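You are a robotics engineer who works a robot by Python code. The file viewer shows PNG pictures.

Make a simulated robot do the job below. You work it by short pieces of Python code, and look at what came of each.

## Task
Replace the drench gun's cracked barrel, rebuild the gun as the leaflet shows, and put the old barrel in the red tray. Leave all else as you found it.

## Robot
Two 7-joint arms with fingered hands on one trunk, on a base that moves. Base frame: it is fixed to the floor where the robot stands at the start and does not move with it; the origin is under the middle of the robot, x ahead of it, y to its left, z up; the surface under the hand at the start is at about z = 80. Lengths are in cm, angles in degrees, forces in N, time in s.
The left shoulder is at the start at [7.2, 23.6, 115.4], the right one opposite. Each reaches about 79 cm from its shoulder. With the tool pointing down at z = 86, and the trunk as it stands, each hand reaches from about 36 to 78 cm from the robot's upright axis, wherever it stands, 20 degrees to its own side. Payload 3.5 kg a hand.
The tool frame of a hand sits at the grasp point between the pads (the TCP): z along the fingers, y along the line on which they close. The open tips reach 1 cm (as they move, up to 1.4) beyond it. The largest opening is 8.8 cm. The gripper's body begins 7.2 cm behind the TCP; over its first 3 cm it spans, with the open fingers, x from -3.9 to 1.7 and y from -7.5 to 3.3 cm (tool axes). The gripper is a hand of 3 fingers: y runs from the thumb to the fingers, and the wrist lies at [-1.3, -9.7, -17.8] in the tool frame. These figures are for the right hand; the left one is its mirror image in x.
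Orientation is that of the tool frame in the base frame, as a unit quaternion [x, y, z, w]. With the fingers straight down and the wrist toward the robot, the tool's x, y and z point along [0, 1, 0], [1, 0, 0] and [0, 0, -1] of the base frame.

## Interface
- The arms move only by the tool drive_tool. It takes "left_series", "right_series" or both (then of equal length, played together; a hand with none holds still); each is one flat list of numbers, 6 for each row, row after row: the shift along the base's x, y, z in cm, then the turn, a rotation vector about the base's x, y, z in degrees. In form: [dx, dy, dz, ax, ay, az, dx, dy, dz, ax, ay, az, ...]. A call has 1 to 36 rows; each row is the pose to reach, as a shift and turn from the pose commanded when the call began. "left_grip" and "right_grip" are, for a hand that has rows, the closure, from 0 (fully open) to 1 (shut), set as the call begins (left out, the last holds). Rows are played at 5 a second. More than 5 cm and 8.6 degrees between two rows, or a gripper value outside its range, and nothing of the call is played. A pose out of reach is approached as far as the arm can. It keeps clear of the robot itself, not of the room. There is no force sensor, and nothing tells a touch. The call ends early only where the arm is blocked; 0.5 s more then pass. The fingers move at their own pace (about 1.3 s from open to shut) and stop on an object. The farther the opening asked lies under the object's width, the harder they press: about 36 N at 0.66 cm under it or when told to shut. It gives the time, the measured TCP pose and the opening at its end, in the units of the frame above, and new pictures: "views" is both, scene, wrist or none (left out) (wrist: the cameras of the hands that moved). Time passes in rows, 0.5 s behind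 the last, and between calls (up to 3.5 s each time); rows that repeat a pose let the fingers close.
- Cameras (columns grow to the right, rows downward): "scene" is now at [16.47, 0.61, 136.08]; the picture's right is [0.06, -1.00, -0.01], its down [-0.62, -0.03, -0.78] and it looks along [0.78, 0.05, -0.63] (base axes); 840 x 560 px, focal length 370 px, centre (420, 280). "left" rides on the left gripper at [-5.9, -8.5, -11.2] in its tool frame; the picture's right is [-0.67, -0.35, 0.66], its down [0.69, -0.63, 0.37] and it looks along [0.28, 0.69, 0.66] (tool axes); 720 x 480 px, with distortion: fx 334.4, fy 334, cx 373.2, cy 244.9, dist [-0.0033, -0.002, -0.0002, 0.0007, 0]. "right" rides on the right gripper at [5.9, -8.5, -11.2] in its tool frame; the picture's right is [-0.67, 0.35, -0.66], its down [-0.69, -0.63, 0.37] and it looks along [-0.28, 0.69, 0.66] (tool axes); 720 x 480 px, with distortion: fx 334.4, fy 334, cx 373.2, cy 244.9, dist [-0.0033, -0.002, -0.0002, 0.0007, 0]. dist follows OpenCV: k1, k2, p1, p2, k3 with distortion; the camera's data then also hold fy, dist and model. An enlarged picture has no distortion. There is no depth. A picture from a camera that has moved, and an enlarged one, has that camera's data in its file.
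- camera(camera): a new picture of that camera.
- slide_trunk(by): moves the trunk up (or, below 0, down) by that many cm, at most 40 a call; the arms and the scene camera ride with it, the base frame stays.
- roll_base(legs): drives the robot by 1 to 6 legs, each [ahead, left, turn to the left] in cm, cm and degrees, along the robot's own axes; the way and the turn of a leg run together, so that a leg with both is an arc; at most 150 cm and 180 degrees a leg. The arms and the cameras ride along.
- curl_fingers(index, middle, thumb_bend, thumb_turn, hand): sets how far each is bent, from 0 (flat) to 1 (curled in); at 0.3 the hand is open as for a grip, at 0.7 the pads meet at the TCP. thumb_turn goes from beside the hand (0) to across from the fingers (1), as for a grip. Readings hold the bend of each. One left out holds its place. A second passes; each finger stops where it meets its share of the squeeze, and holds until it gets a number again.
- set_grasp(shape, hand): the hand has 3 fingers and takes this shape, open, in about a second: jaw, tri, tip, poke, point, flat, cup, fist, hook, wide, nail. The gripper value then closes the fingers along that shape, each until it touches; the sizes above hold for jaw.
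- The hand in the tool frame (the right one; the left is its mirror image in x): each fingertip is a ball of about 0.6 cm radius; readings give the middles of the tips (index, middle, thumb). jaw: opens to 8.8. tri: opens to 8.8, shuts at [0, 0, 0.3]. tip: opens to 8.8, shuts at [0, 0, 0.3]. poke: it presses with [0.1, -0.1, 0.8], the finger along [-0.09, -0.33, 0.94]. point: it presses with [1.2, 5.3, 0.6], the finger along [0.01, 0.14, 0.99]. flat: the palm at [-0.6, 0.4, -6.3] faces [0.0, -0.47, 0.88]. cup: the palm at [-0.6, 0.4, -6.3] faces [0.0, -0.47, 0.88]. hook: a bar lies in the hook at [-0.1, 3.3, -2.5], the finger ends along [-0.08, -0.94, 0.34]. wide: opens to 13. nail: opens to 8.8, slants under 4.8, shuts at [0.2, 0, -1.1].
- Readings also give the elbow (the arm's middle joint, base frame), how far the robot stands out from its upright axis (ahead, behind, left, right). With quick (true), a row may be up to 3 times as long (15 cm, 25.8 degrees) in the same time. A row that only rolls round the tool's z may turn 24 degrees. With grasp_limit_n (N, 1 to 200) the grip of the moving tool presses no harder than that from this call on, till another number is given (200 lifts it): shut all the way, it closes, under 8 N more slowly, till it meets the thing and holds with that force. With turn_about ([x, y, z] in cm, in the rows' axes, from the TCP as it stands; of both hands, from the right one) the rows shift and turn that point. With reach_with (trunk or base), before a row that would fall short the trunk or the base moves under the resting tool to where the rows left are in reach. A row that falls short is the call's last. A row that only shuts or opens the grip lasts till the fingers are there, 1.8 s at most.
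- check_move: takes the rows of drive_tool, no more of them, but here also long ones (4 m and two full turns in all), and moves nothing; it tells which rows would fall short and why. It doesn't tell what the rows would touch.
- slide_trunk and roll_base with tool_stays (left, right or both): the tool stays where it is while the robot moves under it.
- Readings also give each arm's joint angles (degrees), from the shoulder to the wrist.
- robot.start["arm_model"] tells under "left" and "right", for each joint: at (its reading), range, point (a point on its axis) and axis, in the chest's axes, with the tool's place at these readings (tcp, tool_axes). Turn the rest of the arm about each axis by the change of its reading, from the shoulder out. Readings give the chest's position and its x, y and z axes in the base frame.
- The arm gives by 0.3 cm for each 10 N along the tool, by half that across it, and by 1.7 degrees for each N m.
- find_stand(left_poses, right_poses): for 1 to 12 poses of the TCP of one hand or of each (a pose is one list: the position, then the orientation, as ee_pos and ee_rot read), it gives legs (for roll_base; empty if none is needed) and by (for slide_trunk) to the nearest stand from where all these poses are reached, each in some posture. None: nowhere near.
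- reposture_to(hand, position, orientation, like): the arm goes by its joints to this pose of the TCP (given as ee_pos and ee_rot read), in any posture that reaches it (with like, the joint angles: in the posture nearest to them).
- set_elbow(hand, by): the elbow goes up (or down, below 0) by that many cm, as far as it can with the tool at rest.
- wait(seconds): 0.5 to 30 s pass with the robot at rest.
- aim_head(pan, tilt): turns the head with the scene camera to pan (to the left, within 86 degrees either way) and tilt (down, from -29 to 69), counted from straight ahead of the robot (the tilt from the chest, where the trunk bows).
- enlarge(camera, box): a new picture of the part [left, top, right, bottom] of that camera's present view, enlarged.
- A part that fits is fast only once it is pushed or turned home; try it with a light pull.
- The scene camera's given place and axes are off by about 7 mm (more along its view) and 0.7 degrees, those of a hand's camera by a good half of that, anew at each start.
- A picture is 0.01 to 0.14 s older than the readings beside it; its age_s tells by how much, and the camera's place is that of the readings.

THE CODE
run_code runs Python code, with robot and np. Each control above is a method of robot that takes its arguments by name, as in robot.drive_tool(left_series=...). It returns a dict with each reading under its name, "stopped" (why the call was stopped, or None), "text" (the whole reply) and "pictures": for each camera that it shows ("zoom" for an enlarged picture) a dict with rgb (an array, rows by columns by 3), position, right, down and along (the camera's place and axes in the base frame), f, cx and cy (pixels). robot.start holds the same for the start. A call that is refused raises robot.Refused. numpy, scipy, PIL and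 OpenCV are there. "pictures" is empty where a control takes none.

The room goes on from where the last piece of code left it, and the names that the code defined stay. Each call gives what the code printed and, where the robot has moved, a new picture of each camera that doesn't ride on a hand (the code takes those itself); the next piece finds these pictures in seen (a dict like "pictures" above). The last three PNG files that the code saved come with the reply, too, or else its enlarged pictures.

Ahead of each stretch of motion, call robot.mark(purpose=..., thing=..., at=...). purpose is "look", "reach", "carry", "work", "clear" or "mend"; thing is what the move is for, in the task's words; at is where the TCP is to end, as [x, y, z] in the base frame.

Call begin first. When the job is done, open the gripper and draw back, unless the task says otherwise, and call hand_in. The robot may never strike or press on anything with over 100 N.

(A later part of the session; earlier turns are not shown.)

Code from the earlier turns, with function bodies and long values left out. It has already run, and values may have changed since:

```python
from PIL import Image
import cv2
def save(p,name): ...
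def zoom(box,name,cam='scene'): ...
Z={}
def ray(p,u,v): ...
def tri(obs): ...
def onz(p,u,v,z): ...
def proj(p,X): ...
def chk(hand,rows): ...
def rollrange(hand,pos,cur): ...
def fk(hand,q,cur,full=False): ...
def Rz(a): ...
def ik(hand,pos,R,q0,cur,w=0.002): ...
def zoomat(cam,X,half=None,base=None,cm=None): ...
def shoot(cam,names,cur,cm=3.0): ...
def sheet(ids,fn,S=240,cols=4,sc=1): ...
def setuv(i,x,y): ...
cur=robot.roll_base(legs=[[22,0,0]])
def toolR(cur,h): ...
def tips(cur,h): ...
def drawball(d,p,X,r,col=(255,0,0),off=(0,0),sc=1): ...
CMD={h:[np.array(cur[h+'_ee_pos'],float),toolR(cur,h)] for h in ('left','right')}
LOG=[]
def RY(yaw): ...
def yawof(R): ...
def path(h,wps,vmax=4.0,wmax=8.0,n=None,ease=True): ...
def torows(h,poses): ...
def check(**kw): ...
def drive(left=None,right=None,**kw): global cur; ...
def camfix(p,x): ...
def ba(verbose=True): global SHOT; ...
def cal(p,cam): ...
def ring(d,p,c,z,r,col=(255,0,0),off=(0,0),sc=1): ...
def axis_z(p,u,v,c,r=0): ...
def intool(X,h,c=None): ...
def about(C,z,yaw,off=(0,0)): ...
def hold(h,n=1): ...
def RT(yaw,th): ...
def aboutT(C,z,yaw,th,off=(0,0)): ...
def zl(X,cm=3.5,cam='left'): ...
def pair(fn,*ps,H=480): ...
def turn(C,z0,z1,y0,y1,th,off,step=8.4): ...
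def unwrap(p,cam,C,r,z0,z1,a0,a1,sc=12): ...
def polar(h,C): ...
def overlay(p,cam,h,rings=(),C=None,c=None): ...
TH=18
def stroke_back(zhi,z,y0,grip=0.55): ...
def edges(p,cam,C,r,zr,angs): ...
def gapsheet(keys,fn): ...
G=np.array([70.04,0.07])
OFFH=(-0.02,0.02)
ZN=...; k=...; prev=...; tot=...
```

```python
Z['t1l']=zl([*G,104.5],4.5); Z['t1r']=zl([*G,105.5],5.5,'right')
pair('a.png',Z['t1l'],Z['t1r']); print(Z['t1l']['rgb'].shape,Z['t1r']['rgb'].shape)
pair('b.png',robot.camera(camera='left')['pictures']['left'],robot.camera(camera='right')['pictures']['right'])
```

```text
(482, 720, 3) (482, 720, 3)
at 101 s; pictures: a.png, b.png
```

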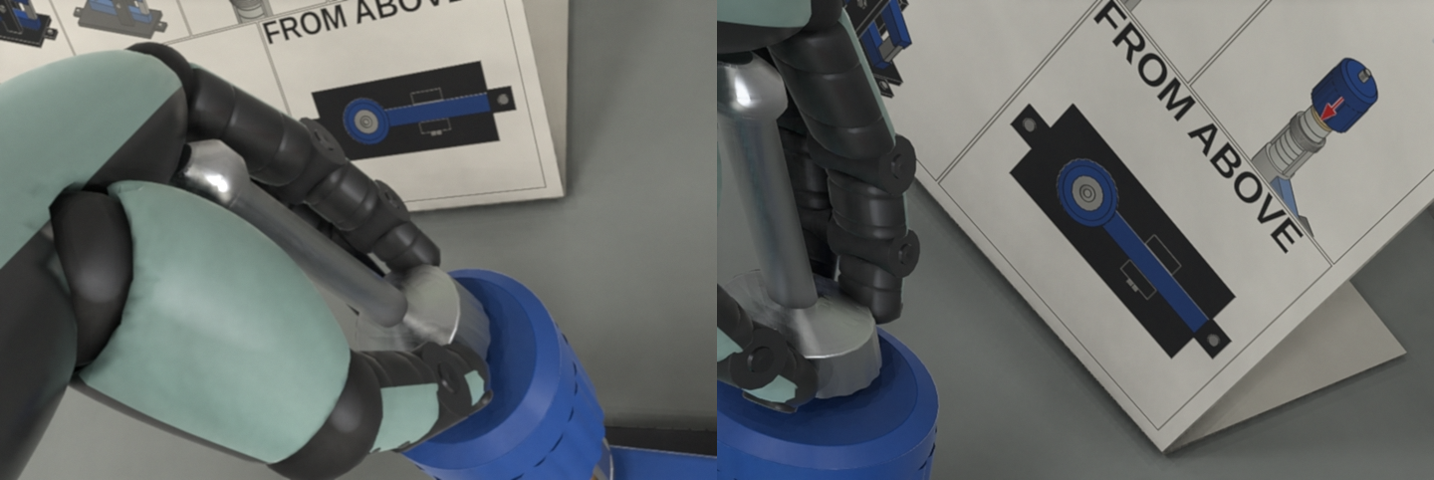

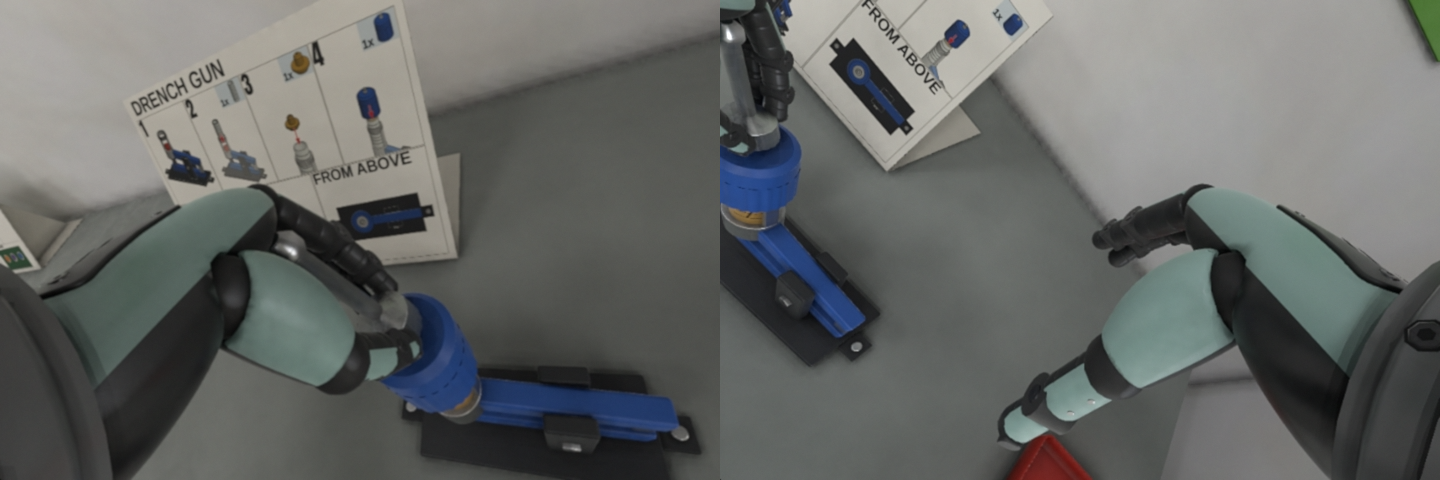

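```python
k=482/480
pl,pr=cal(Z['t1l'],'left'),cal(Z['t1r'],'right')
a=tri([(pl,388*k,308*k),(pr,78*k,293*k)]); b=tri([(pl,212*k,175*k),(pr,31*k,88*k)])
print(a,b,intool(a[0],'left'),intool(b[0],'left'))
robot.mark(purpose='carry',thing="drench gun's nozzle",at=[67,20,82])
P=CMD['left'][0]
L=path('left',[(P+[0,0,2.0],RT(25,TH-3)),([69.8,4,105],RT(12,12)),([68,16,98],RT(-30,6)),([67,20,87],RT(-65,4))],vmax=3.5)
check(left=L)
drive(left=L)
Pn=np.array(cur['left_ee_pos'])
Z['t2l']=zl(Pn+[0,0,2],4.5); Z['t2s']=zl(Pn+[0,0,2],6,'scene')
pair('a.png',Z['t2l'],Z['t2s'])
Z['sp_s']=zl([*G,100],3,'scene'); Z['sp_r']=zl([*G,100],3,'right'); pair('b.png',Z['sp_s'],Z['sp_r'])
```

```text
(array([ 70.21,   0.72, 101.93]), [0.03, 0.03]) (array([ 69.81,   1.03, 107.78]), [0.02, 0.02]) [ 0.62  0.42 -0.01] [-0.8   0.15 -5.7 ]
['every row is in reach']
left t 105.2 pos [66.96, 20.16, 86.85] yaw -64.7 err [-0.04  0.16 -0.15] [0.1 0.3 0.3] w 1.74 tips [[-0.44, 1.38, 0.37], [1.02, 1.51, 0.36], [-0.16, -1.53, 0.23]] q [42.6, 66.5, -40.1, 109.5, 107.4, -67.0, -4.4]
at 105 s; pictures: scene, a.png, b.png
```

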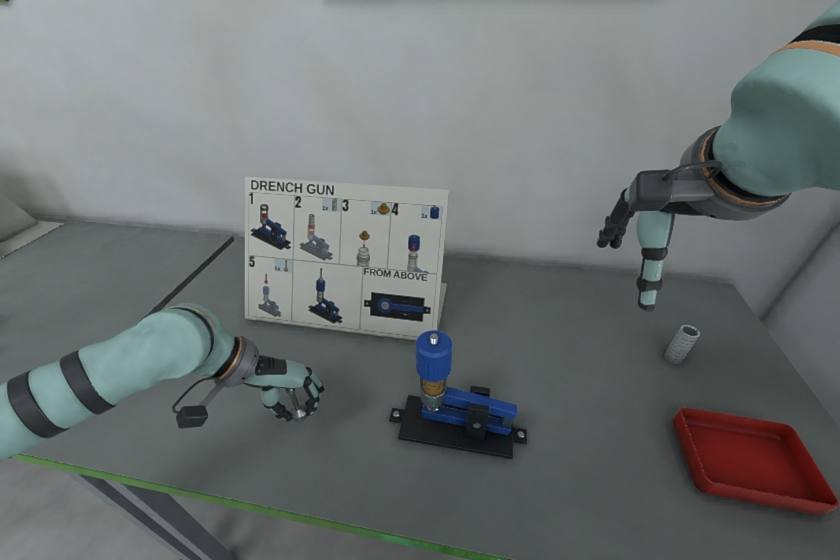

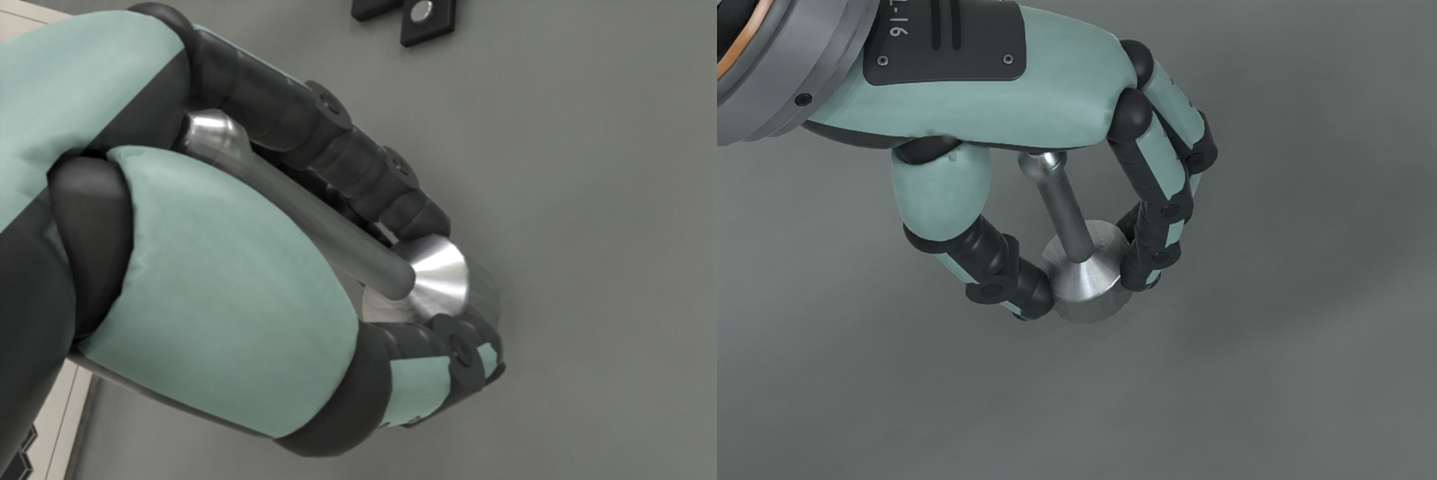

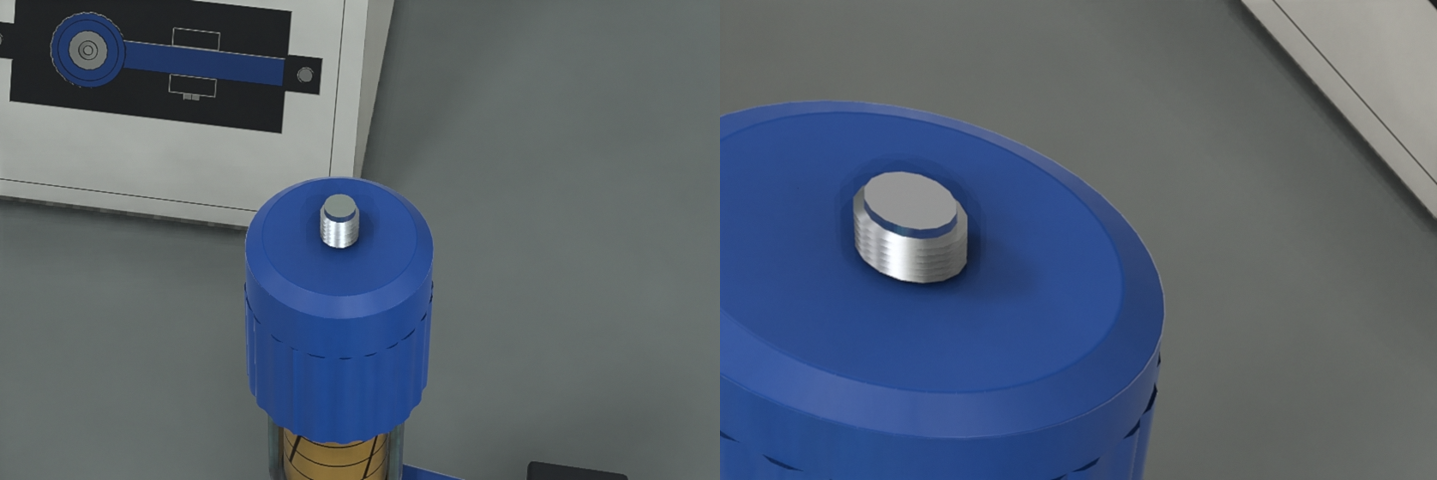

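```python
def P2(pa,ca,pb,cb,pts,H=480):
    """triangulate from a pair() picture: pts list of ((u,v) in left part,(u,v) in right part)"""
    ka=pa['rgb'].shape[0]/H; kb=pb['rgb'].shape[0]/H; wa=int(pa['rgb'].shape[1]/ka)
    A,B=cal(pa,ca),cal(pb,cb)
    return [tri([(A,a[0]*ka,a[1]*ka),(B,(b[0]-wa)*kb,b[1]*kb)]) for a,b in pts]
res=P2(Z['t2l'],'left',Z['t2s'],'scene',[((400,280),(1080,252)),((215,140),(1043,160)),((415,283),(1082,261))])
for r in res: print(r,intool(r[0],'left'))
ax=res[1][0]-res[0][0]; print(ax,np.linalg.norm(ax),np.degrees(np.arctan2(ax[:2],ax[2])))
print(P2(Z['sp_s'],'scene',Z['sp_r'],'right',[((340,206),(910,200))]))
print(axis_z(cal(Z['sp_s'],'scene'),340*560/480,206*560/480,G))
```

```text
(array([67.05, 20.3 , 87.52]), [0.03, 0.03]) [ 0.09 -0.09 -0.68]
(array([66.4 , 19.91, 92.93]), [0.03, 0.03]) [-1.05 -0.04 -6.02]
(array([66.96, 20.29, 87.17]), [0.01, 0.01]) [ 0.03 -0.12 -0.32]
[-0.65 -0.39  5.41] 5.462847242967728 [-6.85112557 -4.123247  ]
[(array([ 70.03,   0.13, 100.84]), [0.04, 0.04])]
(100.79, 0.04)
at 105 s; pictures: none, as the robot has not moved
```

```python
NP=np.array([67.0,20.0])
drive(left=path('left',[([*NP,84],RT(-65,12)),([*NP,82.2],RT(-65,12)),([*NP,81.5],RT(-65,12))],vmax=1.5))
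Z['t3l']=zl([*NP,83.5],4.5); Z['t3s']=zl([*NP,83.5],6,'scene')
pair('a.png',Z['t3l'],Z['t3s'])
```

```text
left t 106.6 pos [67.04, 19.93, 81.55] yaw -64.9 err [ 0.04 -0.07  0.05] [0.1 0.4 0.1] w 1.63 tips [[-0.44, 1.44, 0.29], [1.02, 1.51, 0.36], [0.03, -1.53, 0.32]] q [40.7, 59.9, -42.5, 98.2, 113.2, -68.1, -12.5]
at 107 s; pictures: scene, a.png
```

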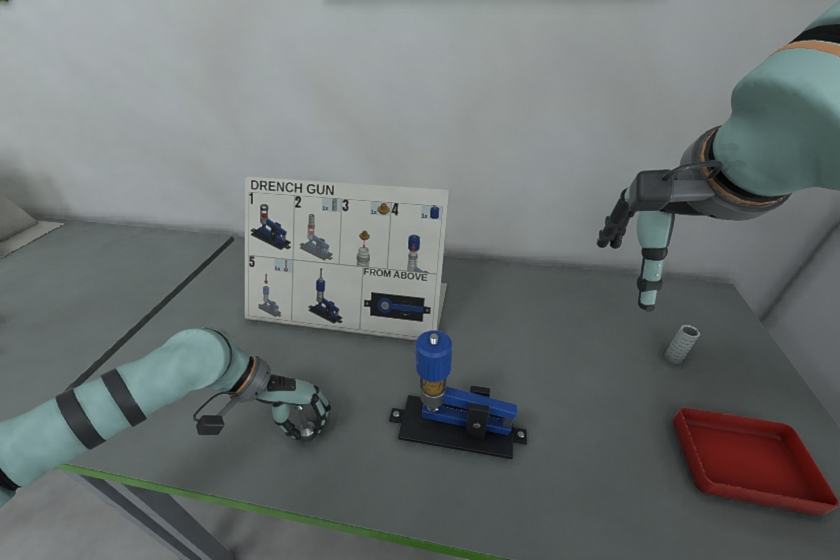

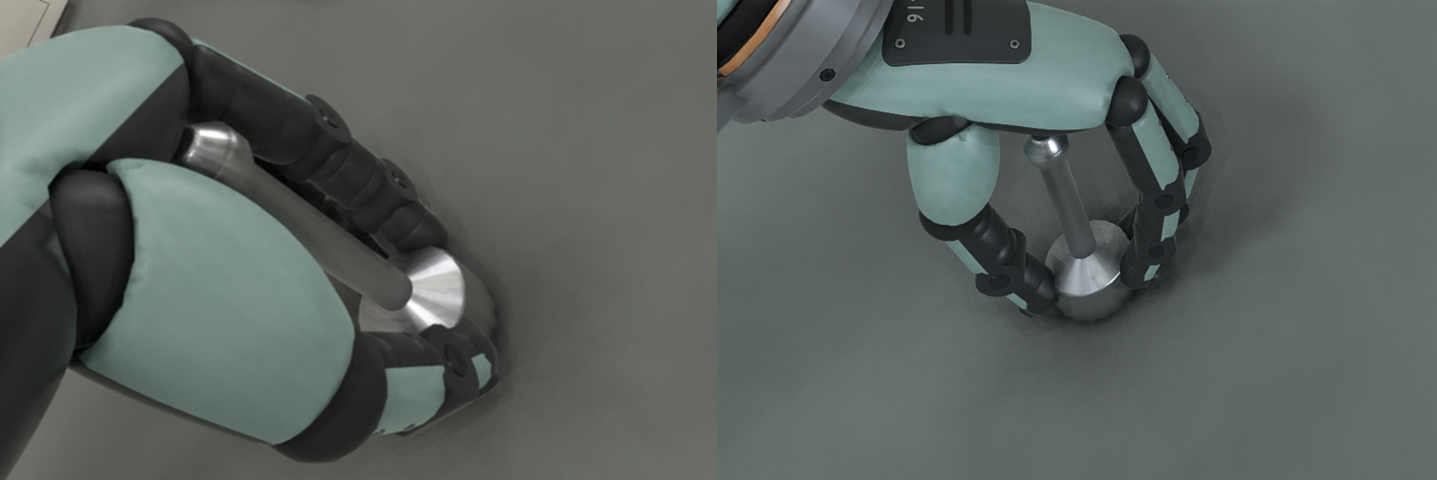

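```python
robot.mark(purpose='clear',thing="drench gun's nozzle",at=[67,20,91])
NOZ_POSE=(CMD['left'][0].copy(),CMD['left'][1].copy())
drive(left=hold('left',3)+path('left',[([*NP,91],RT(-65,10))],vmax=3),left_grip=0.5)
Z['t4l']=zl([*NP,84],5.5); Z['t4s']=zl([*NP,84],6,'scene')
pair('a.png',Z['t4l'],Z['t4s'])
robot.mark(purpose='reach',thing="drench gun's cap",at=[*G,97.6])
OFFC=(0.05,0.0); ZC=97.6
L=path('left',[([68,15,100],RT(-85,6)),([69.5,5,104.5],RT(-115,2)),about(G,102.5,-133,OFFC),about(G,ZC,-135,OFFC)])
check(left=L+[about(G,ZC,a,OFFC) for a in range(-115,31,20)])
drive(left=L,left_grip=0.15)
Z['c0l']=zl([*G,98],5); Z['c0s']=zl([*G,97],6,'scene')
pair('b.png',Z['c0l'],Z['c0s'])
```

```text
left t 109.9 pos [66.84, 19.89, 91.03] yaw -65.1 err [-0.16 -0.11  0.03] [-0.   0.1 -0.1] w 4.22 tips [[-0.54, 2.8, 0.34], [0.98, 2.83, 0.28], [0.0, -2.91, 0.31]] q [48.0, 68.3, -39.9, 107.4, 119.9, -72.9, -2.5]
['every row is in reach']
left t 113.3 pos [70.05, 0.01, 97.85] yaw -134.7 err [ 0.05 -0.1   0.25] [ 0.1 -0.   0.3] w 7.5 tips [[-0.49, 4.31, 0.47], [1.0, 4.33, 0.42], [0.0, -4.42, 0.23]] q [82.1, 27.4, -50.6, 69.3, 147.4, -117.5, -36.0]
at 113 s; pictures: scene, a.png, b.png
```

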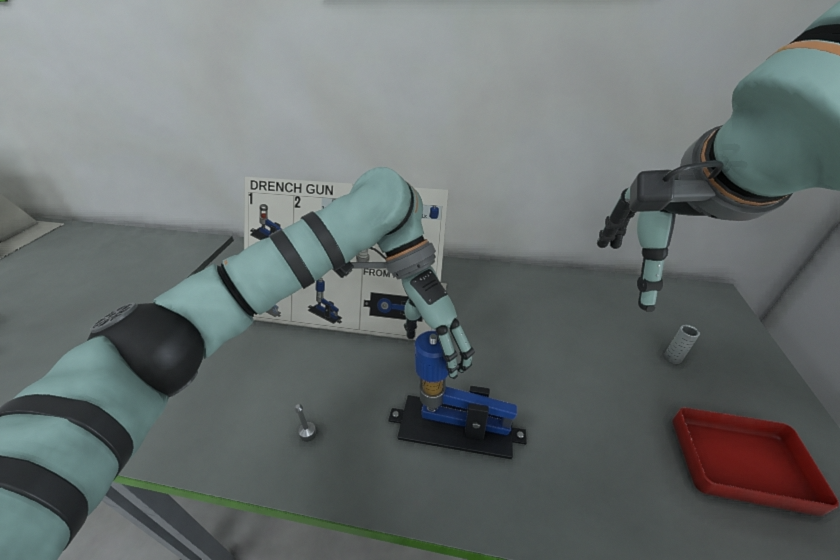

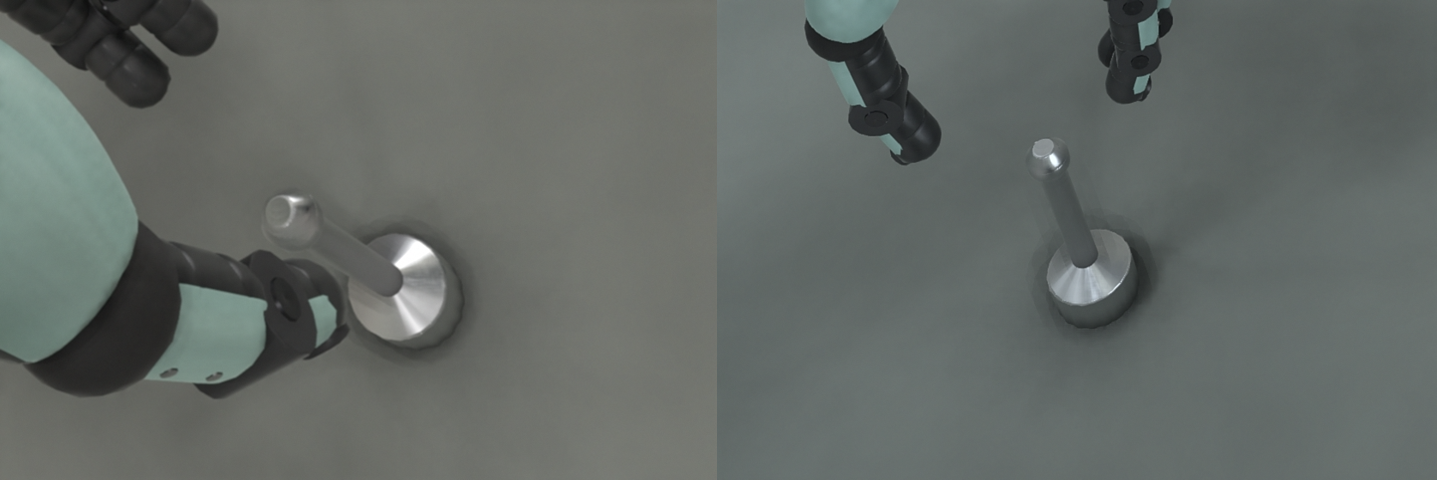

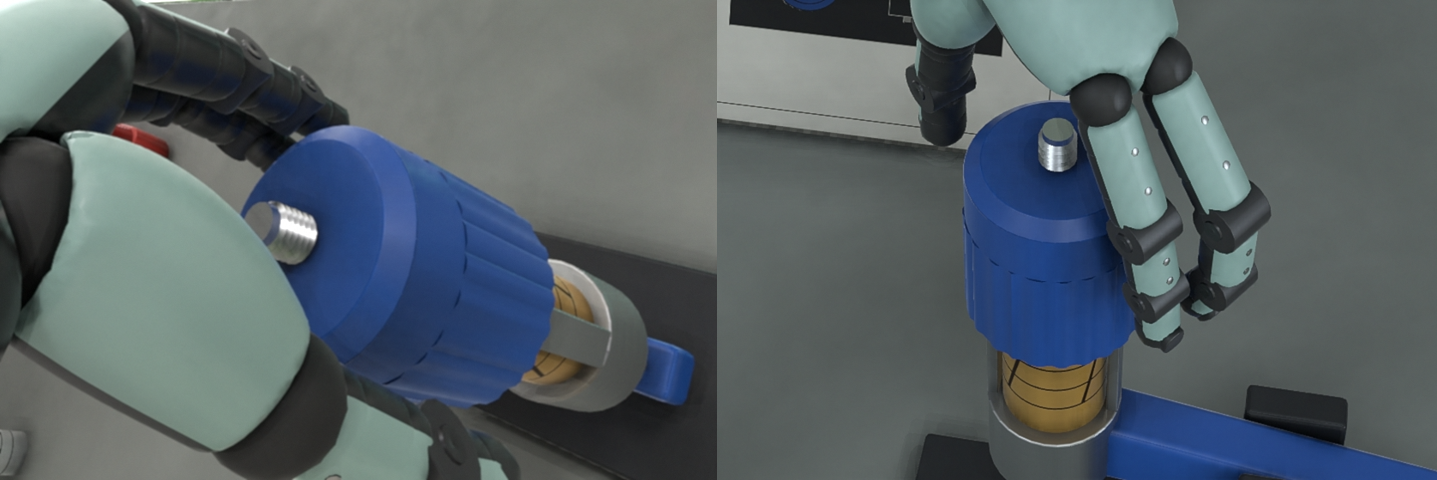

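```python
res=P2(Z['t4l'],'left',Z['t4s'],'scene',[((279,211),(1043,147))]); print('nozzle top',res)
NOZTOP=res[0][0]
drive(left=hold('left'),left_grip=1.0,grasp_limit_n=30); polar('left',G)
robot.mark(purpose='work',thing="drench gun's cap",at=[*G,97.8])
def roll(z0,z1,y0,y1,off,step=16):
    n=int(np.ceil(abs(y1-y0)/step))+1; w=np.ones(n); w[0]=w[-1]=.5; t=np.cumsum(w)/w.sum()
    return [about(G,z0+(z1-z0)*k,y0+(y1-y0)*k,off) for k in t]
try:
    drive(left=roll(ZC,ZC+0.15,-135,25,OFFC))
except robot.Refused as e:
    print('refused',e)
polar('left',G)
Z['c1l']=zl([*G,98],5); Z['c1s']=zl([*G,94],6,'scene')
pair('b.png',Z['c1l'],Z['c1s'])
```

```text
nozzle top [(array([67.21, 20.14, 87.92]), [0.0, 0.0])]
left t 115.4 pos [70.07, 0.05, 97.83] yaw -135.2 err [ 0.07 -0.06  0.23] [ 0.3  0.1 -0.2] w 3.7 tips [[-0.58, 2.84, 0.34], [0.97, 2.72, 0.33], [-0.02, -2.59, 0.29]] q [82.3, 27.3, -50.8, 69.0, 147.8, -118.0, -36.3]
  tips r [2.88 2.89 2.6 ] ang [-11.  20. 180.] z [97.49 97.49 97.55]
left t 118.1 pos [70.0, -0.11, 97.81] yaw 25.0 err [-0.06 -0.13  0.06] [-0.4 -0.   0. ] w 3.45 tips [[-0.67, 2.65, 0.27], [1.02, 2.63, 0.34], [0.07, -2.7, 0.21]] q [100.7, 31.7, -80.2, 103.7, 104.9, -123.7, 160.3]
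  tips r [2.67 2.66 2.81] ang [-18.  19. 182.] z [97.54 97.46 97.61]
at 118 s; pictures: scene, b.png
```

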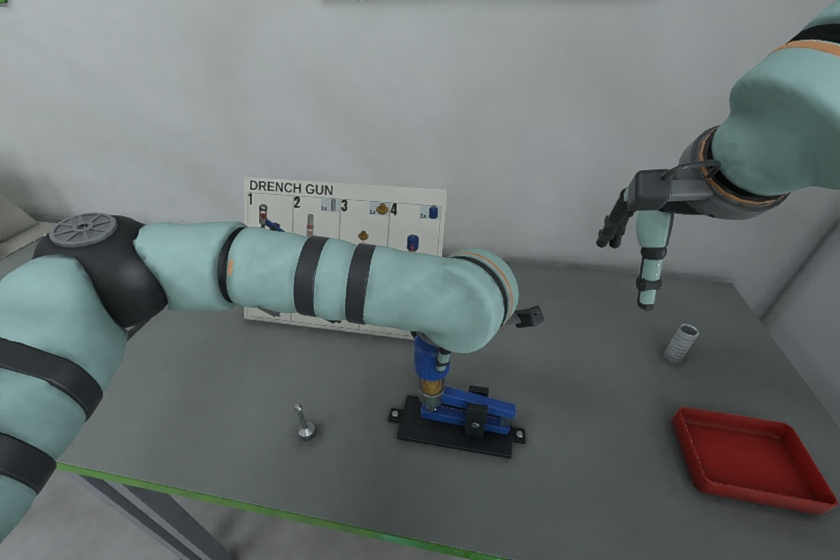

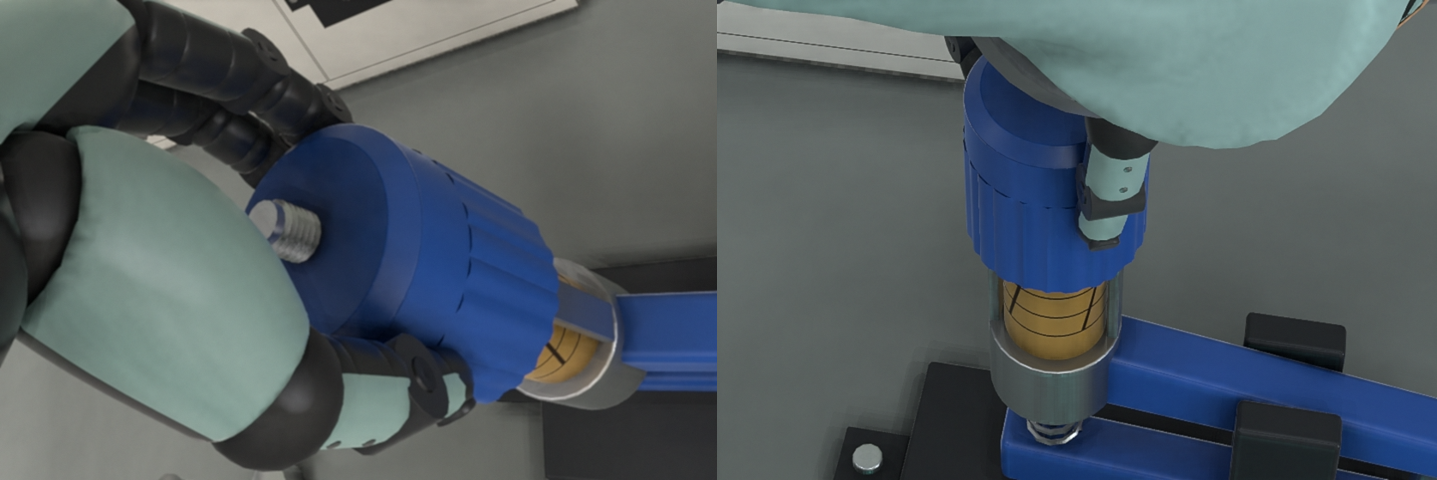

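```python
def capsheet(ps,fn):
    rows=[]
    for k,p in enumerate(ps):
        u=unwrap(p,'scene',G,2.42,89.5,96.0,165,185,sc=8)
        u=cv2.resize(u,None,fx=1,fy=1); cv2.putText(u,str(k),(5,20),0,0.7,(255,0,0),2); rows.append(u)
    im=np.hstack(rows); Image.fromarray(np.clip((im/255.)**0.7*255,0,255).astype('u1')).resize((im.shape[1]*2,im.shape[0]*1)).save(fn); print('px/cm',im.shape[0]/6.5)
CS=[Z['c0s'],Z['c1s']]; ctot=160
def capstroke():
    global ZC,ctot
    ZC+=0.08
    drive(left=hold('left',2)+roll(CMD['left'][0][2],ZC,25,-137,OFFC,step=20),left_grip=0.25)
    drive(left=hold('left'),left_grip=1.0,grasp_limit_n=20); z0=cur['left_ee_pos'][2]
    drive(left=roll(ZC,ZC+0.5,-137,25,OFFC,step=18)); ctot+=162
    CS.append(zl([*G,94],6,'scene')); dz=cur['left_ee_pos'][2]-z0; print('  total',ctot,'dz',round(dz,2))
    return dz
for k in range(2):
    if capstroke()>0.28: break
capsheet(CS,'a.png'); pair('b.png',zl([*G,98],5),CS[-1])
```

```text
left t 122.0 pos [69.88, -0.02, 97.67] yaw -137.1 err [-0.13 -0.13 -0.01] [ 0.2  0.1 -0.1] w 6.83 tips [[-0.47, 3.86, 0.38], [0.98, 4.08, 0.33], [-0.02, -4.01, 0.23]] q [83.0, 27.3, -51.9, 68.6, 149.3, -118.5, -37.6]
left t 123.5 pos [69.86, -0.03, 97.63] yaw -136.9 err [-0.15 -0.14 -0.05] [0.2 0.3 0.1] w 4.31 tips [[-0.48, 2.7, 0.28], [0.9, 2.67, 0.31], [0.03, -2.87, 0.21]] q [82.9, 27.3, -51.9, 68.7, 149.1, -118.4, -37.5]
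left t 126.0 pos [70.09, -0.07, 97.87] yaw 25.1 err [ 0.03 -0.09 -0.31] [-0.5  0.3  0.1] w 3.77 tips [[-0.61, 2.58, 0.39], [0.83, 2.68, 0.36], [-0.03, -2.81, 0.29]] q [102.3, 31.9, -81.7, 103.9, 105.4, -122.0, 160.3]
  total 322 dz 0.24
left t 129.7 pos [69.95, 0.17, 97.72] yaw -137.2 err [-0.06  0.06 -0.04] [ 0.2  0.2 -0.2] w 6.68 tips [[-0.53, 3.87, 0.28], [1.02, 3.91, 0.23], [-0.05, -4.05, 0.3]] q [83.3, 27.5, -52.2, 68.6, 149.5, -118.3, -38.0]
left t 131.5 pos [69.92, 0.18, 97.7] yaw -136.9 err [-0.09  0.07 -0.06] [0.3 0.  0.1] w 4.0 tips [[-0.51, 2.64, 0.29], [0.86, 2.78, 0.28], [0.03, -2.81, 0.29]] q [83.3, 27.6, -52.3, 68.8, 149.3, -118.1, -37.7]
left t 134.0 pos [69.96, -0.13, 98.01] yaw 25.1 err [-0.1  -0.15 -0.25] [0.  0.3 0.1] w 3.8 tips [[-0.64, 2.71, 0.3], [0.93, 2.73, 0.44], [-0.23, -2.83, 0.28]] q [103.3, 31.9, -82.5, 103.8, 105.8, -121.4, 159.8]
  total 484 dz 0.31
px/cm 94.76923076923077
at 134 s; pictures: scene, a.png, b.png
```

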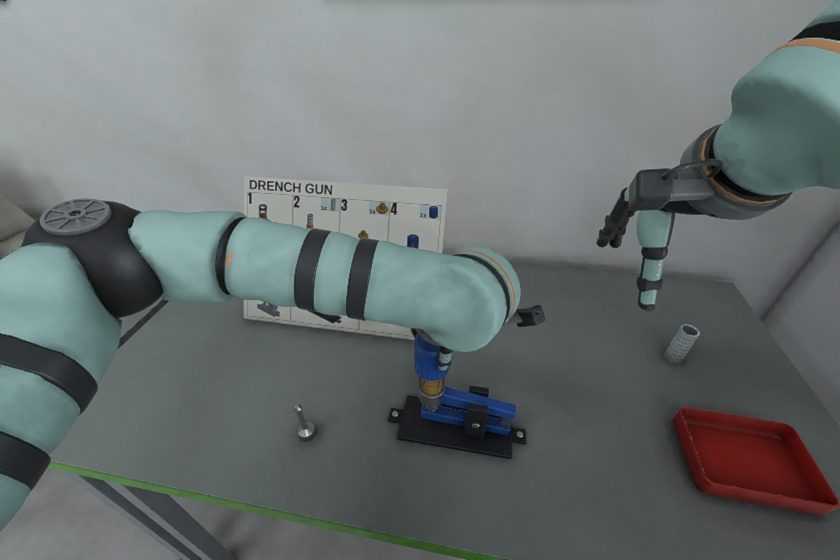

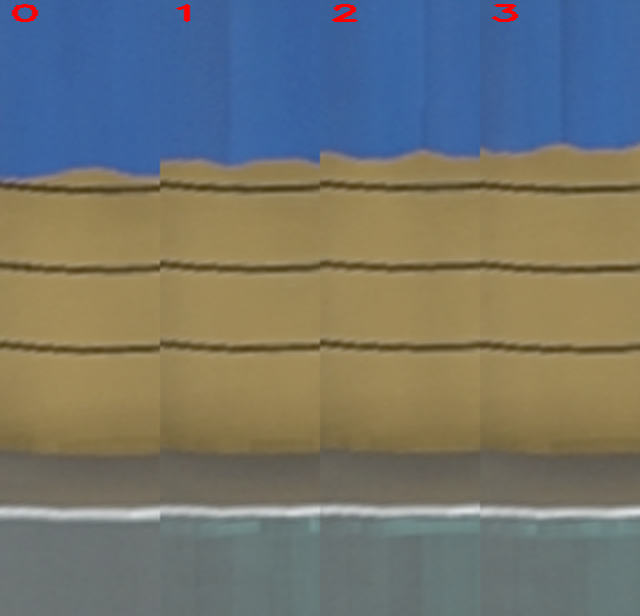

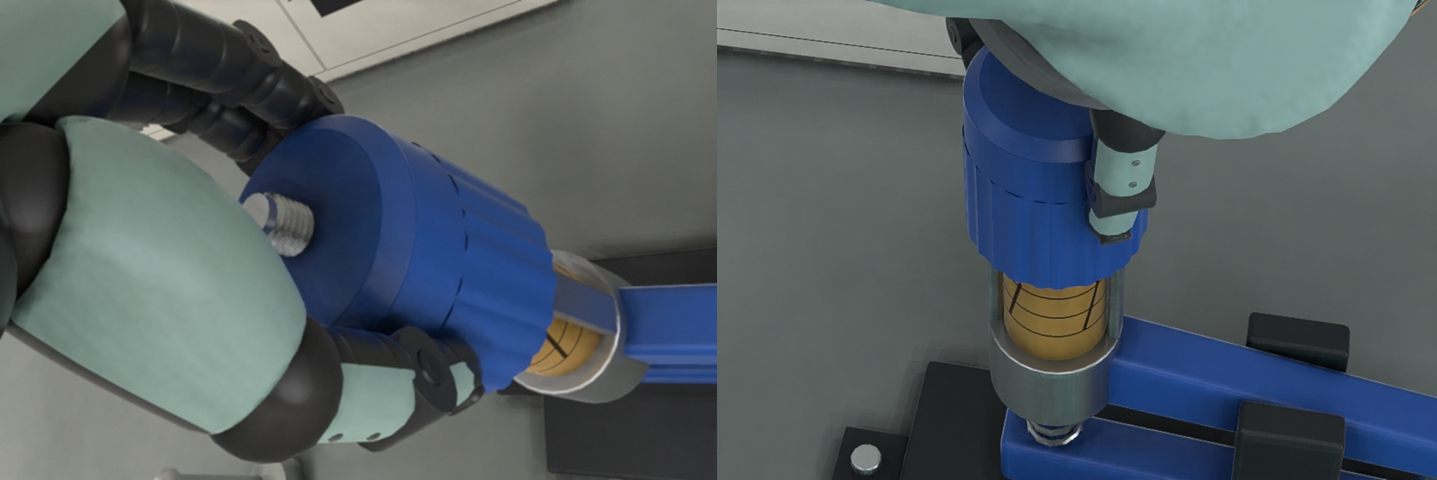

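```python
def capz(p):
    u=unwrap(p,'scene',G,2.42,88.5,96.5,165,185,sc=8).astype(float); n=u.shape[0]
    blue=(u[...,2]-u[...,0]>35); e=blue.sum(0).mean()
    lum=u.mean((1,2)); k0=int(n*(96.5-91.2)/8); k1=int(n*(96.5-90.0)/8); ref=k0+np.argmax(lum[k0:k1])
    return round((ref-e)/n*8,3)
print([capz(p) for p in CS])
for k in range(5):
    capstroke(); hz=[capz(p) for p in CS[-2:]]; print('  cap edge',hz)
    if hz[1]-hz[0]>0.17 or hz[1]-hz[0]<0.025: break
capsheet(CS[-6:],'a.png'); pair('b.png',zl([*G,98],5),CS[-1])
```

```text
[np.float64(3.58), np.float64(3.704), np.float64(3.753), np.float64(3.844)]
left t 137.7 pos [69.96, 0.17, 98.03] yaw -137.2 err [-0.05  0.06  0.19] [-0.1  0.3 -0.2] w 6.75 tips [[-0.58, 3.95, 0.47], [0.87, 3.92, 0.4], [-0.05, -4.02, 0.34]] q [83.7, 27.8, -53.1, 68.3, 150.2, -117.7, -38.5]
left t 139.4 pos [69.93, 0.2, 97.93] yaw -136.9 err [-0.08  0.09  0.09] [0.3 0.1 0.1] w 4.12 tips [[-0.55, 2.77, 0.33], [1.01, 2.72, 0.31], [-0.08, -2.76, 0.27]] q [83.7, 27.7, -53.2, 68.3, 149.9, -117.6, -38.4]
left t 141.7 pos [69.95, -0.01, 98.13] yaw 25.2 err [-0.11 -0.03 -0.21] [-0.2  0.1  0.2] w 3.88 tips [[-0.62, 2.71, 0.28], [0.87, 2.67, 0.41], [-0.21, -2.7, 0.34]] q [103.4, 32.2, -82.6, 104.2, 105.8, -121.0, 160.0]
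  total 646 dz 0.2
  cap edge [np.float64(3.844), np.float64(3.941)]
left t 145.5 pos [69.93, 0.25, 97.97] yaw -137.1 err [-0.08  0.14  0.05] [ 0.2  0.1 -0.1] w 6.72 tips [[-0.56, 3.96, 0.31], [0.87, 3.91, 0.48], [0.09, -3.95, 0.33]] q [83.7, 27.9, -53.4, 68.5, 149.9, -117.3, -38.9]
left t 147.0 pos [69.93, 0.21, 98.0] yaw -137.0 err [-0.08  0.1   0.08] [ 0.2 -0.1 -0. ] w 4.34 tips [[-0.49, 2.78, 0.28], [0.89, 2.82, 0.27], [0.06, -2.8, 0.22]] q [83.7, 27.9, -53.4, 68.6, 149.9, -117.2, -38.7]
left t 149.5 pos [69.99, 0.03, 98.26] yaw 25.4 err [-0.07  0.01 -0.16] [0.1 0.1 0.4] w 3.83 tips [[-0.64, 2.72, 0.29], [0.9, 2.61, 0.3], [-0.08, -2.78, 0.31]] q [104.3, 32.2, -83.7, 104.0, 105.8, -119.9, 159.8]
  total 808 dz 0.26
  cap edge [np.float64(3.941), np.float64(4.041)]
left t 153.2 pos [69.98, 0.12, 98.12] yaw -136.9 err [-0.03  0.01  0.12] [0.2 0.1 0.1] w 6.8 tips [[-0.51, 3.89, 0.43], [0.89, 3.81, 0.33], [0.04, -4.01, 0.32]] q [84.6, 28.5, -54.2, 68.7, 150.6, -116.5, -39.1]
left t 155.5 pos [69.97, 0.21, 97.94] yaw -136.9 err [-0.04  0.1  -0.06] [0.2 0.2 0.1] w 4.05 tips [[-0.4, 2.96, 0.27], [0.95, 2.79, 0.3], [0.0, -2.69, 0.32]] q [84.6, 28.4, -54.3, 68.5, 150.6, -116.6, -39.1]
left t 157.9 pos [69.96, -0.05, 98.25] yaw 25.2 err [-0.1  -0.07 -0.25] [0.  0.  0.2] w 3.86 tips [[-0.52, 2.79, 0.41], [0.94, 2.71, 0.27], [-0.14, -2.72, 0.24]] q [105.1, 32.3, -84.2, 104.0, 106.0, -119.1, 159.6]
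  total 970 dz 0.31
  cap edge [np.float64(4.041), np.float64(4.129)]
left t 161.5 pos [69.98, 0.08, 98.21] yaw -137.3 err [-0.03 -0.03  0.13] [-0.   0.3 -0.3] w 6.63 tips [[-0.5, 3.92, 0.36], [0.98, 3.93, 0.31], [0.0, -3.99, 0.23]] q [84.7, 28.1, -54.3, 68.1, 151.0, -116.9, -39.3]
left t 163.2 pos [69.95, 0.14, 98.15] yaw -137.0 err [-0.06  0.03  0.07] [ 0.2  0.2 -0. ] w 4.05 tips [[-0.44, 2.77, 0.32], [0.88, 2.85, 0.28], [-0.11, -2.82, 0.3]] q [84.7, 28.2, -54.3, 68.3, 150.8, -116.8, -39.1]
left t 165.7 pos [69.97, -0.0, 98.6] yaw 25.1 err [-0.09 -0.02  0.02] [-0.4  0.1  0.1] w 3.87 tips [[-0.62, 2.72, 0.31], [0.92, 2.69, 0.27], [-0.08, -2.66, 0.32]] q [106.2, 32.7, -84.8, 104.0, 106.3, -117.7, 158.7]
  total 1132 dz 0.45
  cap edge [np.float64(4.129), np.float64(4.53)]
px/cm 94.76923076923077
at 166 s; pictures: scene, a.png, b.png
```

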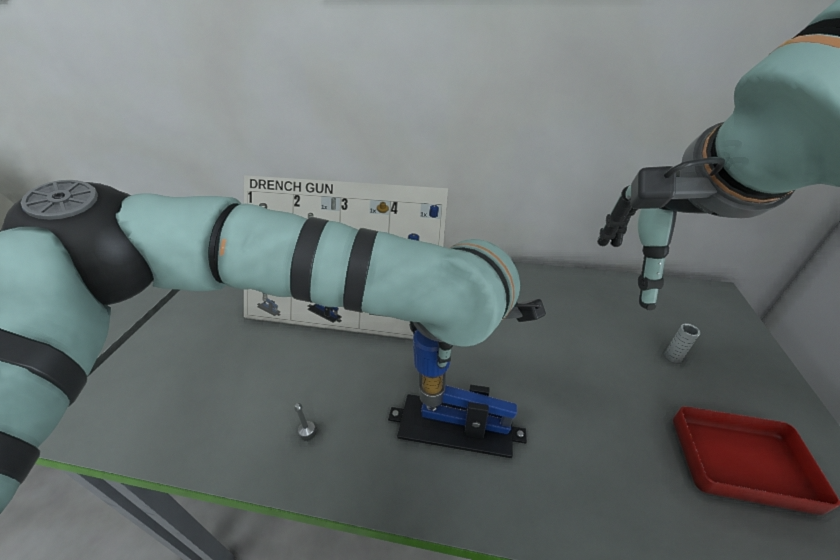

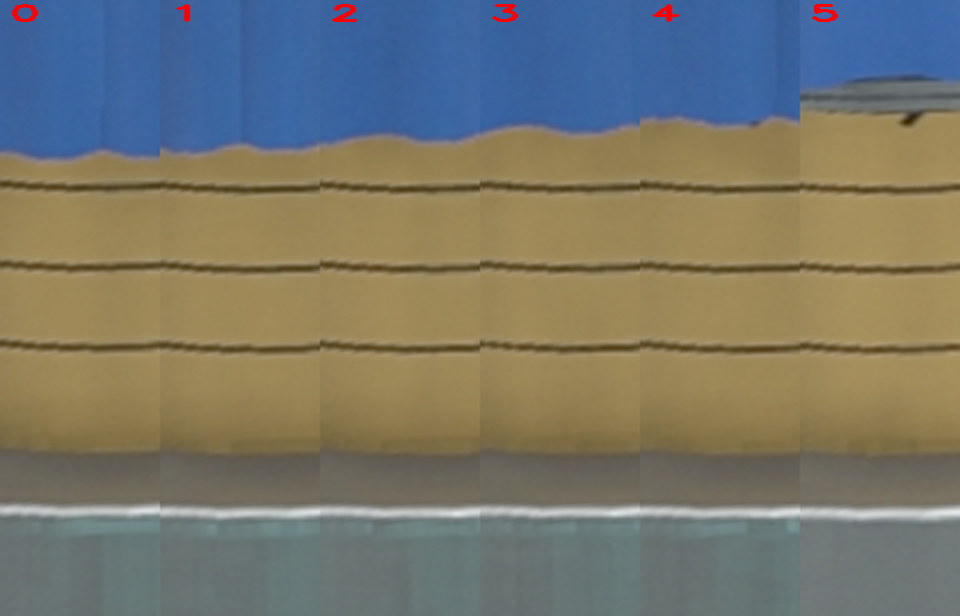

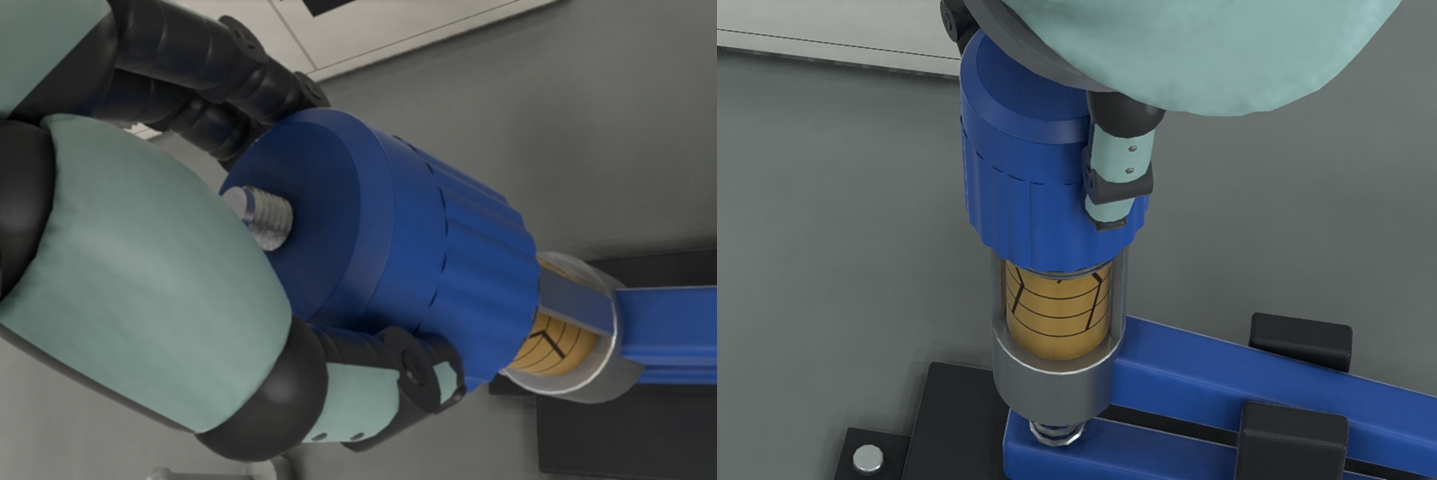

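```python
CP=np.array([72.0,31.0])
robot.mark(purpose='carry',thing="drench gun's cap",at=[*CP,83.3])
P=CMD['left'][0].copy()
up=[(P+[0,0,dz],RY(25)) for dz in (0.6,1.6,2.8,4.2,5.6)]
keep=CMD['left']; CMD['left']=list(up[-1])
rest=path('left',[([70.2,4,106.5],RY(12)),([71,19,103],RY(-25)),([*CP,93],RY(-55)),([*CP,86],RY(-65))],vmax=4)
CMD['left']=keep
check(left=up+rest)
drive(left=up+rest)
Z['c2l']=zl([*CP,86.5],5); Z['c2s']=zl([*CP,86.5],6,'scene'); pair('a.png',Z['c2l'],Z['c2s'])
Z['v0s']=zl([*G,96.5],4,'scene'); Z['v0r']=zl([*G,96.5],3.5,'right'); pair('b.png',Z['v0s'],Z['v0r'])
```

```text
['every row is in reach']
left t 170.3 pos [71.95, 31.06, 85.97] yaw -64.8 err [-0.05  0.06 -0.03] [0.4 0.3 0.2] w 3.87 tips [[-0.62, 2.72, 0.31], [0.92, 2.69, 0.27], [-0.08, -2.66, 0.32]] q [41.0, 70.3, -36.4, 91.3, 121.1, -69.9, -29.0]
at 170 s; pictures: scene, a.png, b.png
```

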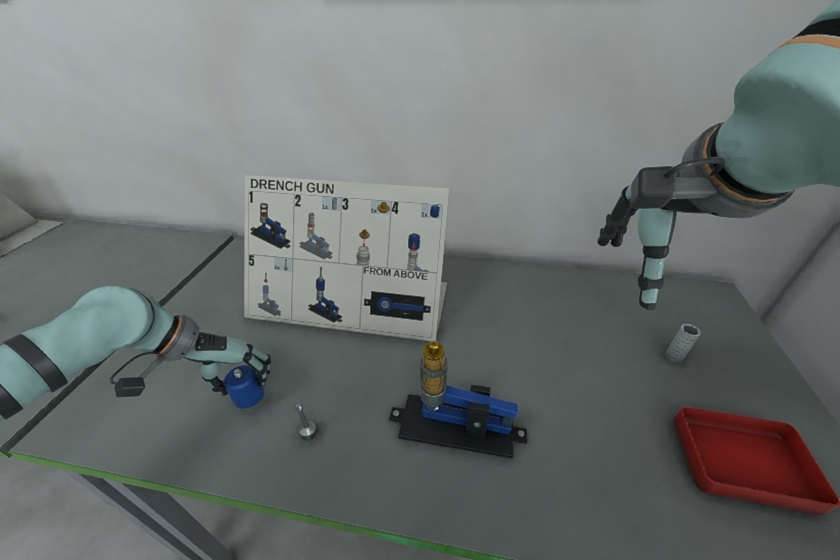

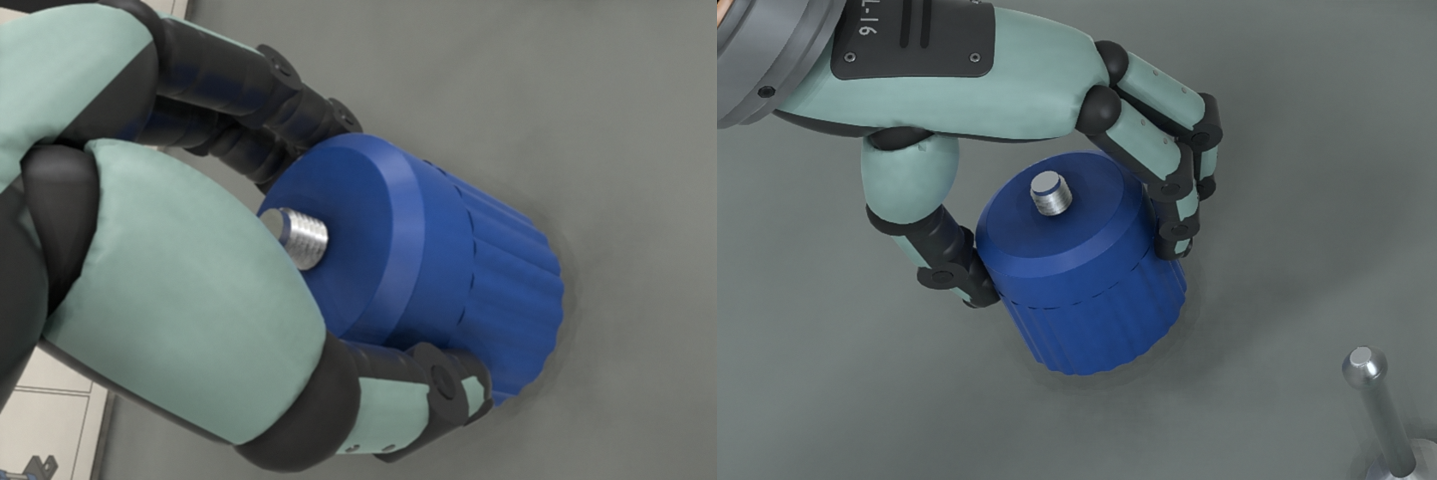

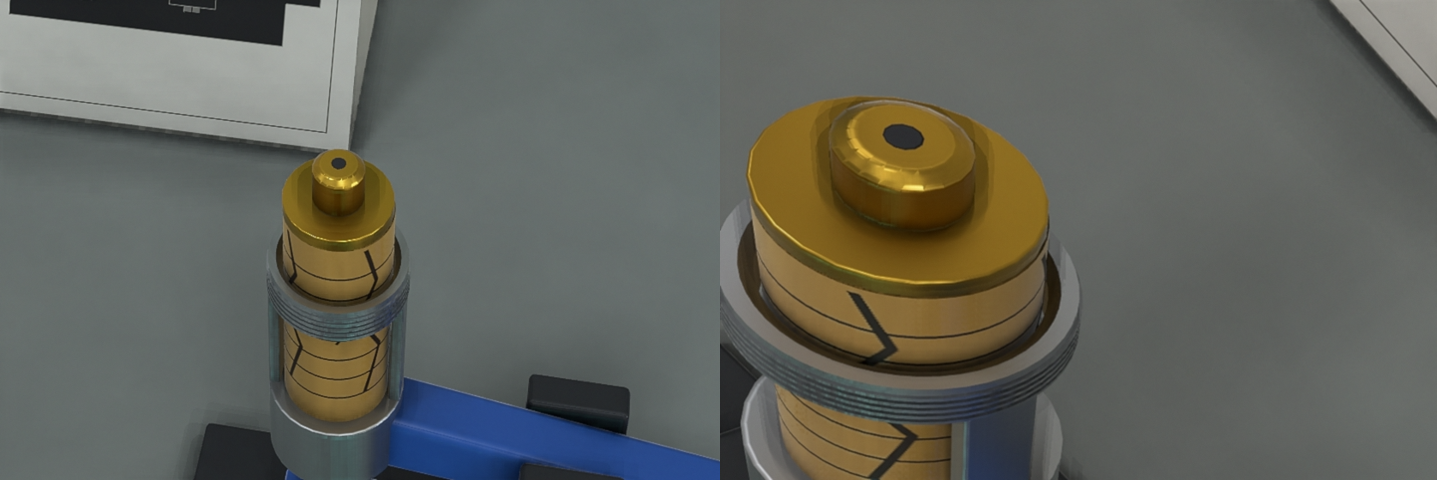

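```python
res=P2(Z['c2l'],'left',Z['c2s'],'scene',[((274,226),(1044,182))]); print('spigot top',res,intool(res[0][0],'left'))
print('valve top',P2(Z['v0s'],'scene',Z['v0r'],'right',[((339,163),(903,137))]))
p=cal(Z['v0s'],'scene'); k=560/480
for n,u,v,r in (('valve top',339,163,0),('stemL',312,185,0),('stemR',365,186,0),('flangeL',282,198,0),('flangeR',395,203,0),('ringL',267,262,0),('ringR',409,266,0),('stem shoulder',338,193,.7),('stem base',338,215,.7),('flange top',338,241,1.5),('flange bottom',337,251,1.5),('ring top outer',336,312,1.95),('ring bottom',335,341,1.95),('cage rim',335,433,1.95),('barrel bottom visible',335,419,1.5)):
    print(n,axis_z(p,u*k,v*k,G,r))
```

```text
spigot top [(array([71.95, 31.2 , 89.09]), [0.05, 0.05])] [ 0.05 -0.15 -3.12]
valve top [(array([70.05,  0.17, 99.1 ]), [0.03, 0.03])]
valve top (99.08, 0.09)
stemL (98.21, 0.78)
stemR (98.22, 0.61)
flangeL (97.72, 1.57)
flangeR (97.63, 1.41)
ringL (95.11, 2.0)
ringR (95.1, 1.87)
stem shoulder (98.71, 0.1)
stem base (97.84, 0.09)
flange top (97.78, 0.08)
flange bottom (97.38, 0.1)
ring top outer (95.43, 0.1)
ring bottom (94.18, 0.11)
cage rim (89.95, 0.06)
barrel bottom visible (89.95, 0.07)
at 170 s; pictures: none, as the robot has not moved
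```

```python
G=np.array([70.03,0.11])
drive(left=path('left',[([*CP,83.3],RY(-65))],vmax=1.2))
robot.mark(purpose='clear',thing="drench gun's cap",at=[*CP,90])
drive(left=hold('left',3)+path('left',[([*CP,90],RY(-65))],vmax=3),left_grip=0.2)
Z['c3l']=zl([*CP,85],5); Z['c3s']=zl([*CP,85],6,'scene'); pair('a.png',Z['c3l'],Z['c3s'])
robot.mark(purpose='reach',thing="drench gun's valve",at=[*G,99.2])
OFFV=(0.15,0.0)
L=path('left',[([71.5,23,97],RY(-66)),([70.3,7,103],RY(-69)),about(G,102,-70,OFFV),about(G,100.3,-70,OFFV)])
drive(left=L,left_grip=0.62)
Z['v1l']=zl([*G,99],3); Z['v1s']=zl([*G,99],4,'scene'); pair('b.png',Z['v1l'],Z['v1s'])
```

```text
left t 171.4 pos [71.86, 31.15, 83.3] yaw -64.8 err [-0.14  0.15  0.  ] [0.3 0.4 0.2] w 3.87 tips [[-0.62, 2.72, 0.31], [0.92, 2.69, 0.27], [-0.08, -2.66, 0.32]] q [39.3, 67.6, -36.8, 88.9, 119.0, -68.2, -31.8]
left t 174.2 pos [72.02, 30.95, 90.02] yaw -64.7 err [ 0.02 -0.05  0.02] [0.4 0.3 0.3] w 7.29 tips [[-0.48, 4.06, 0.45], [1.05, 4.1, 0.47], [-0.09, -4.13, 0.27]] q [43.9, 73.4, -35.4, 93.8, 124.3, -73.1, -24.9]
left t 177.5 pos [69.81, 0.04, 100.16] yaw -69.9 err [-0.08 -0.02 -0.14] [0.2 0.  0.1] w 3.23 tips [[-0.52, 2.29, 0.47], [0.97, 2.16, 0.34], [-0.05, -2.43, 0.29]] q [80.1, 44.7, -54.7, 103.4, 104.9, -78.1, 25.5]
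at 178 s; pictures: scene, a.png, b.png
```

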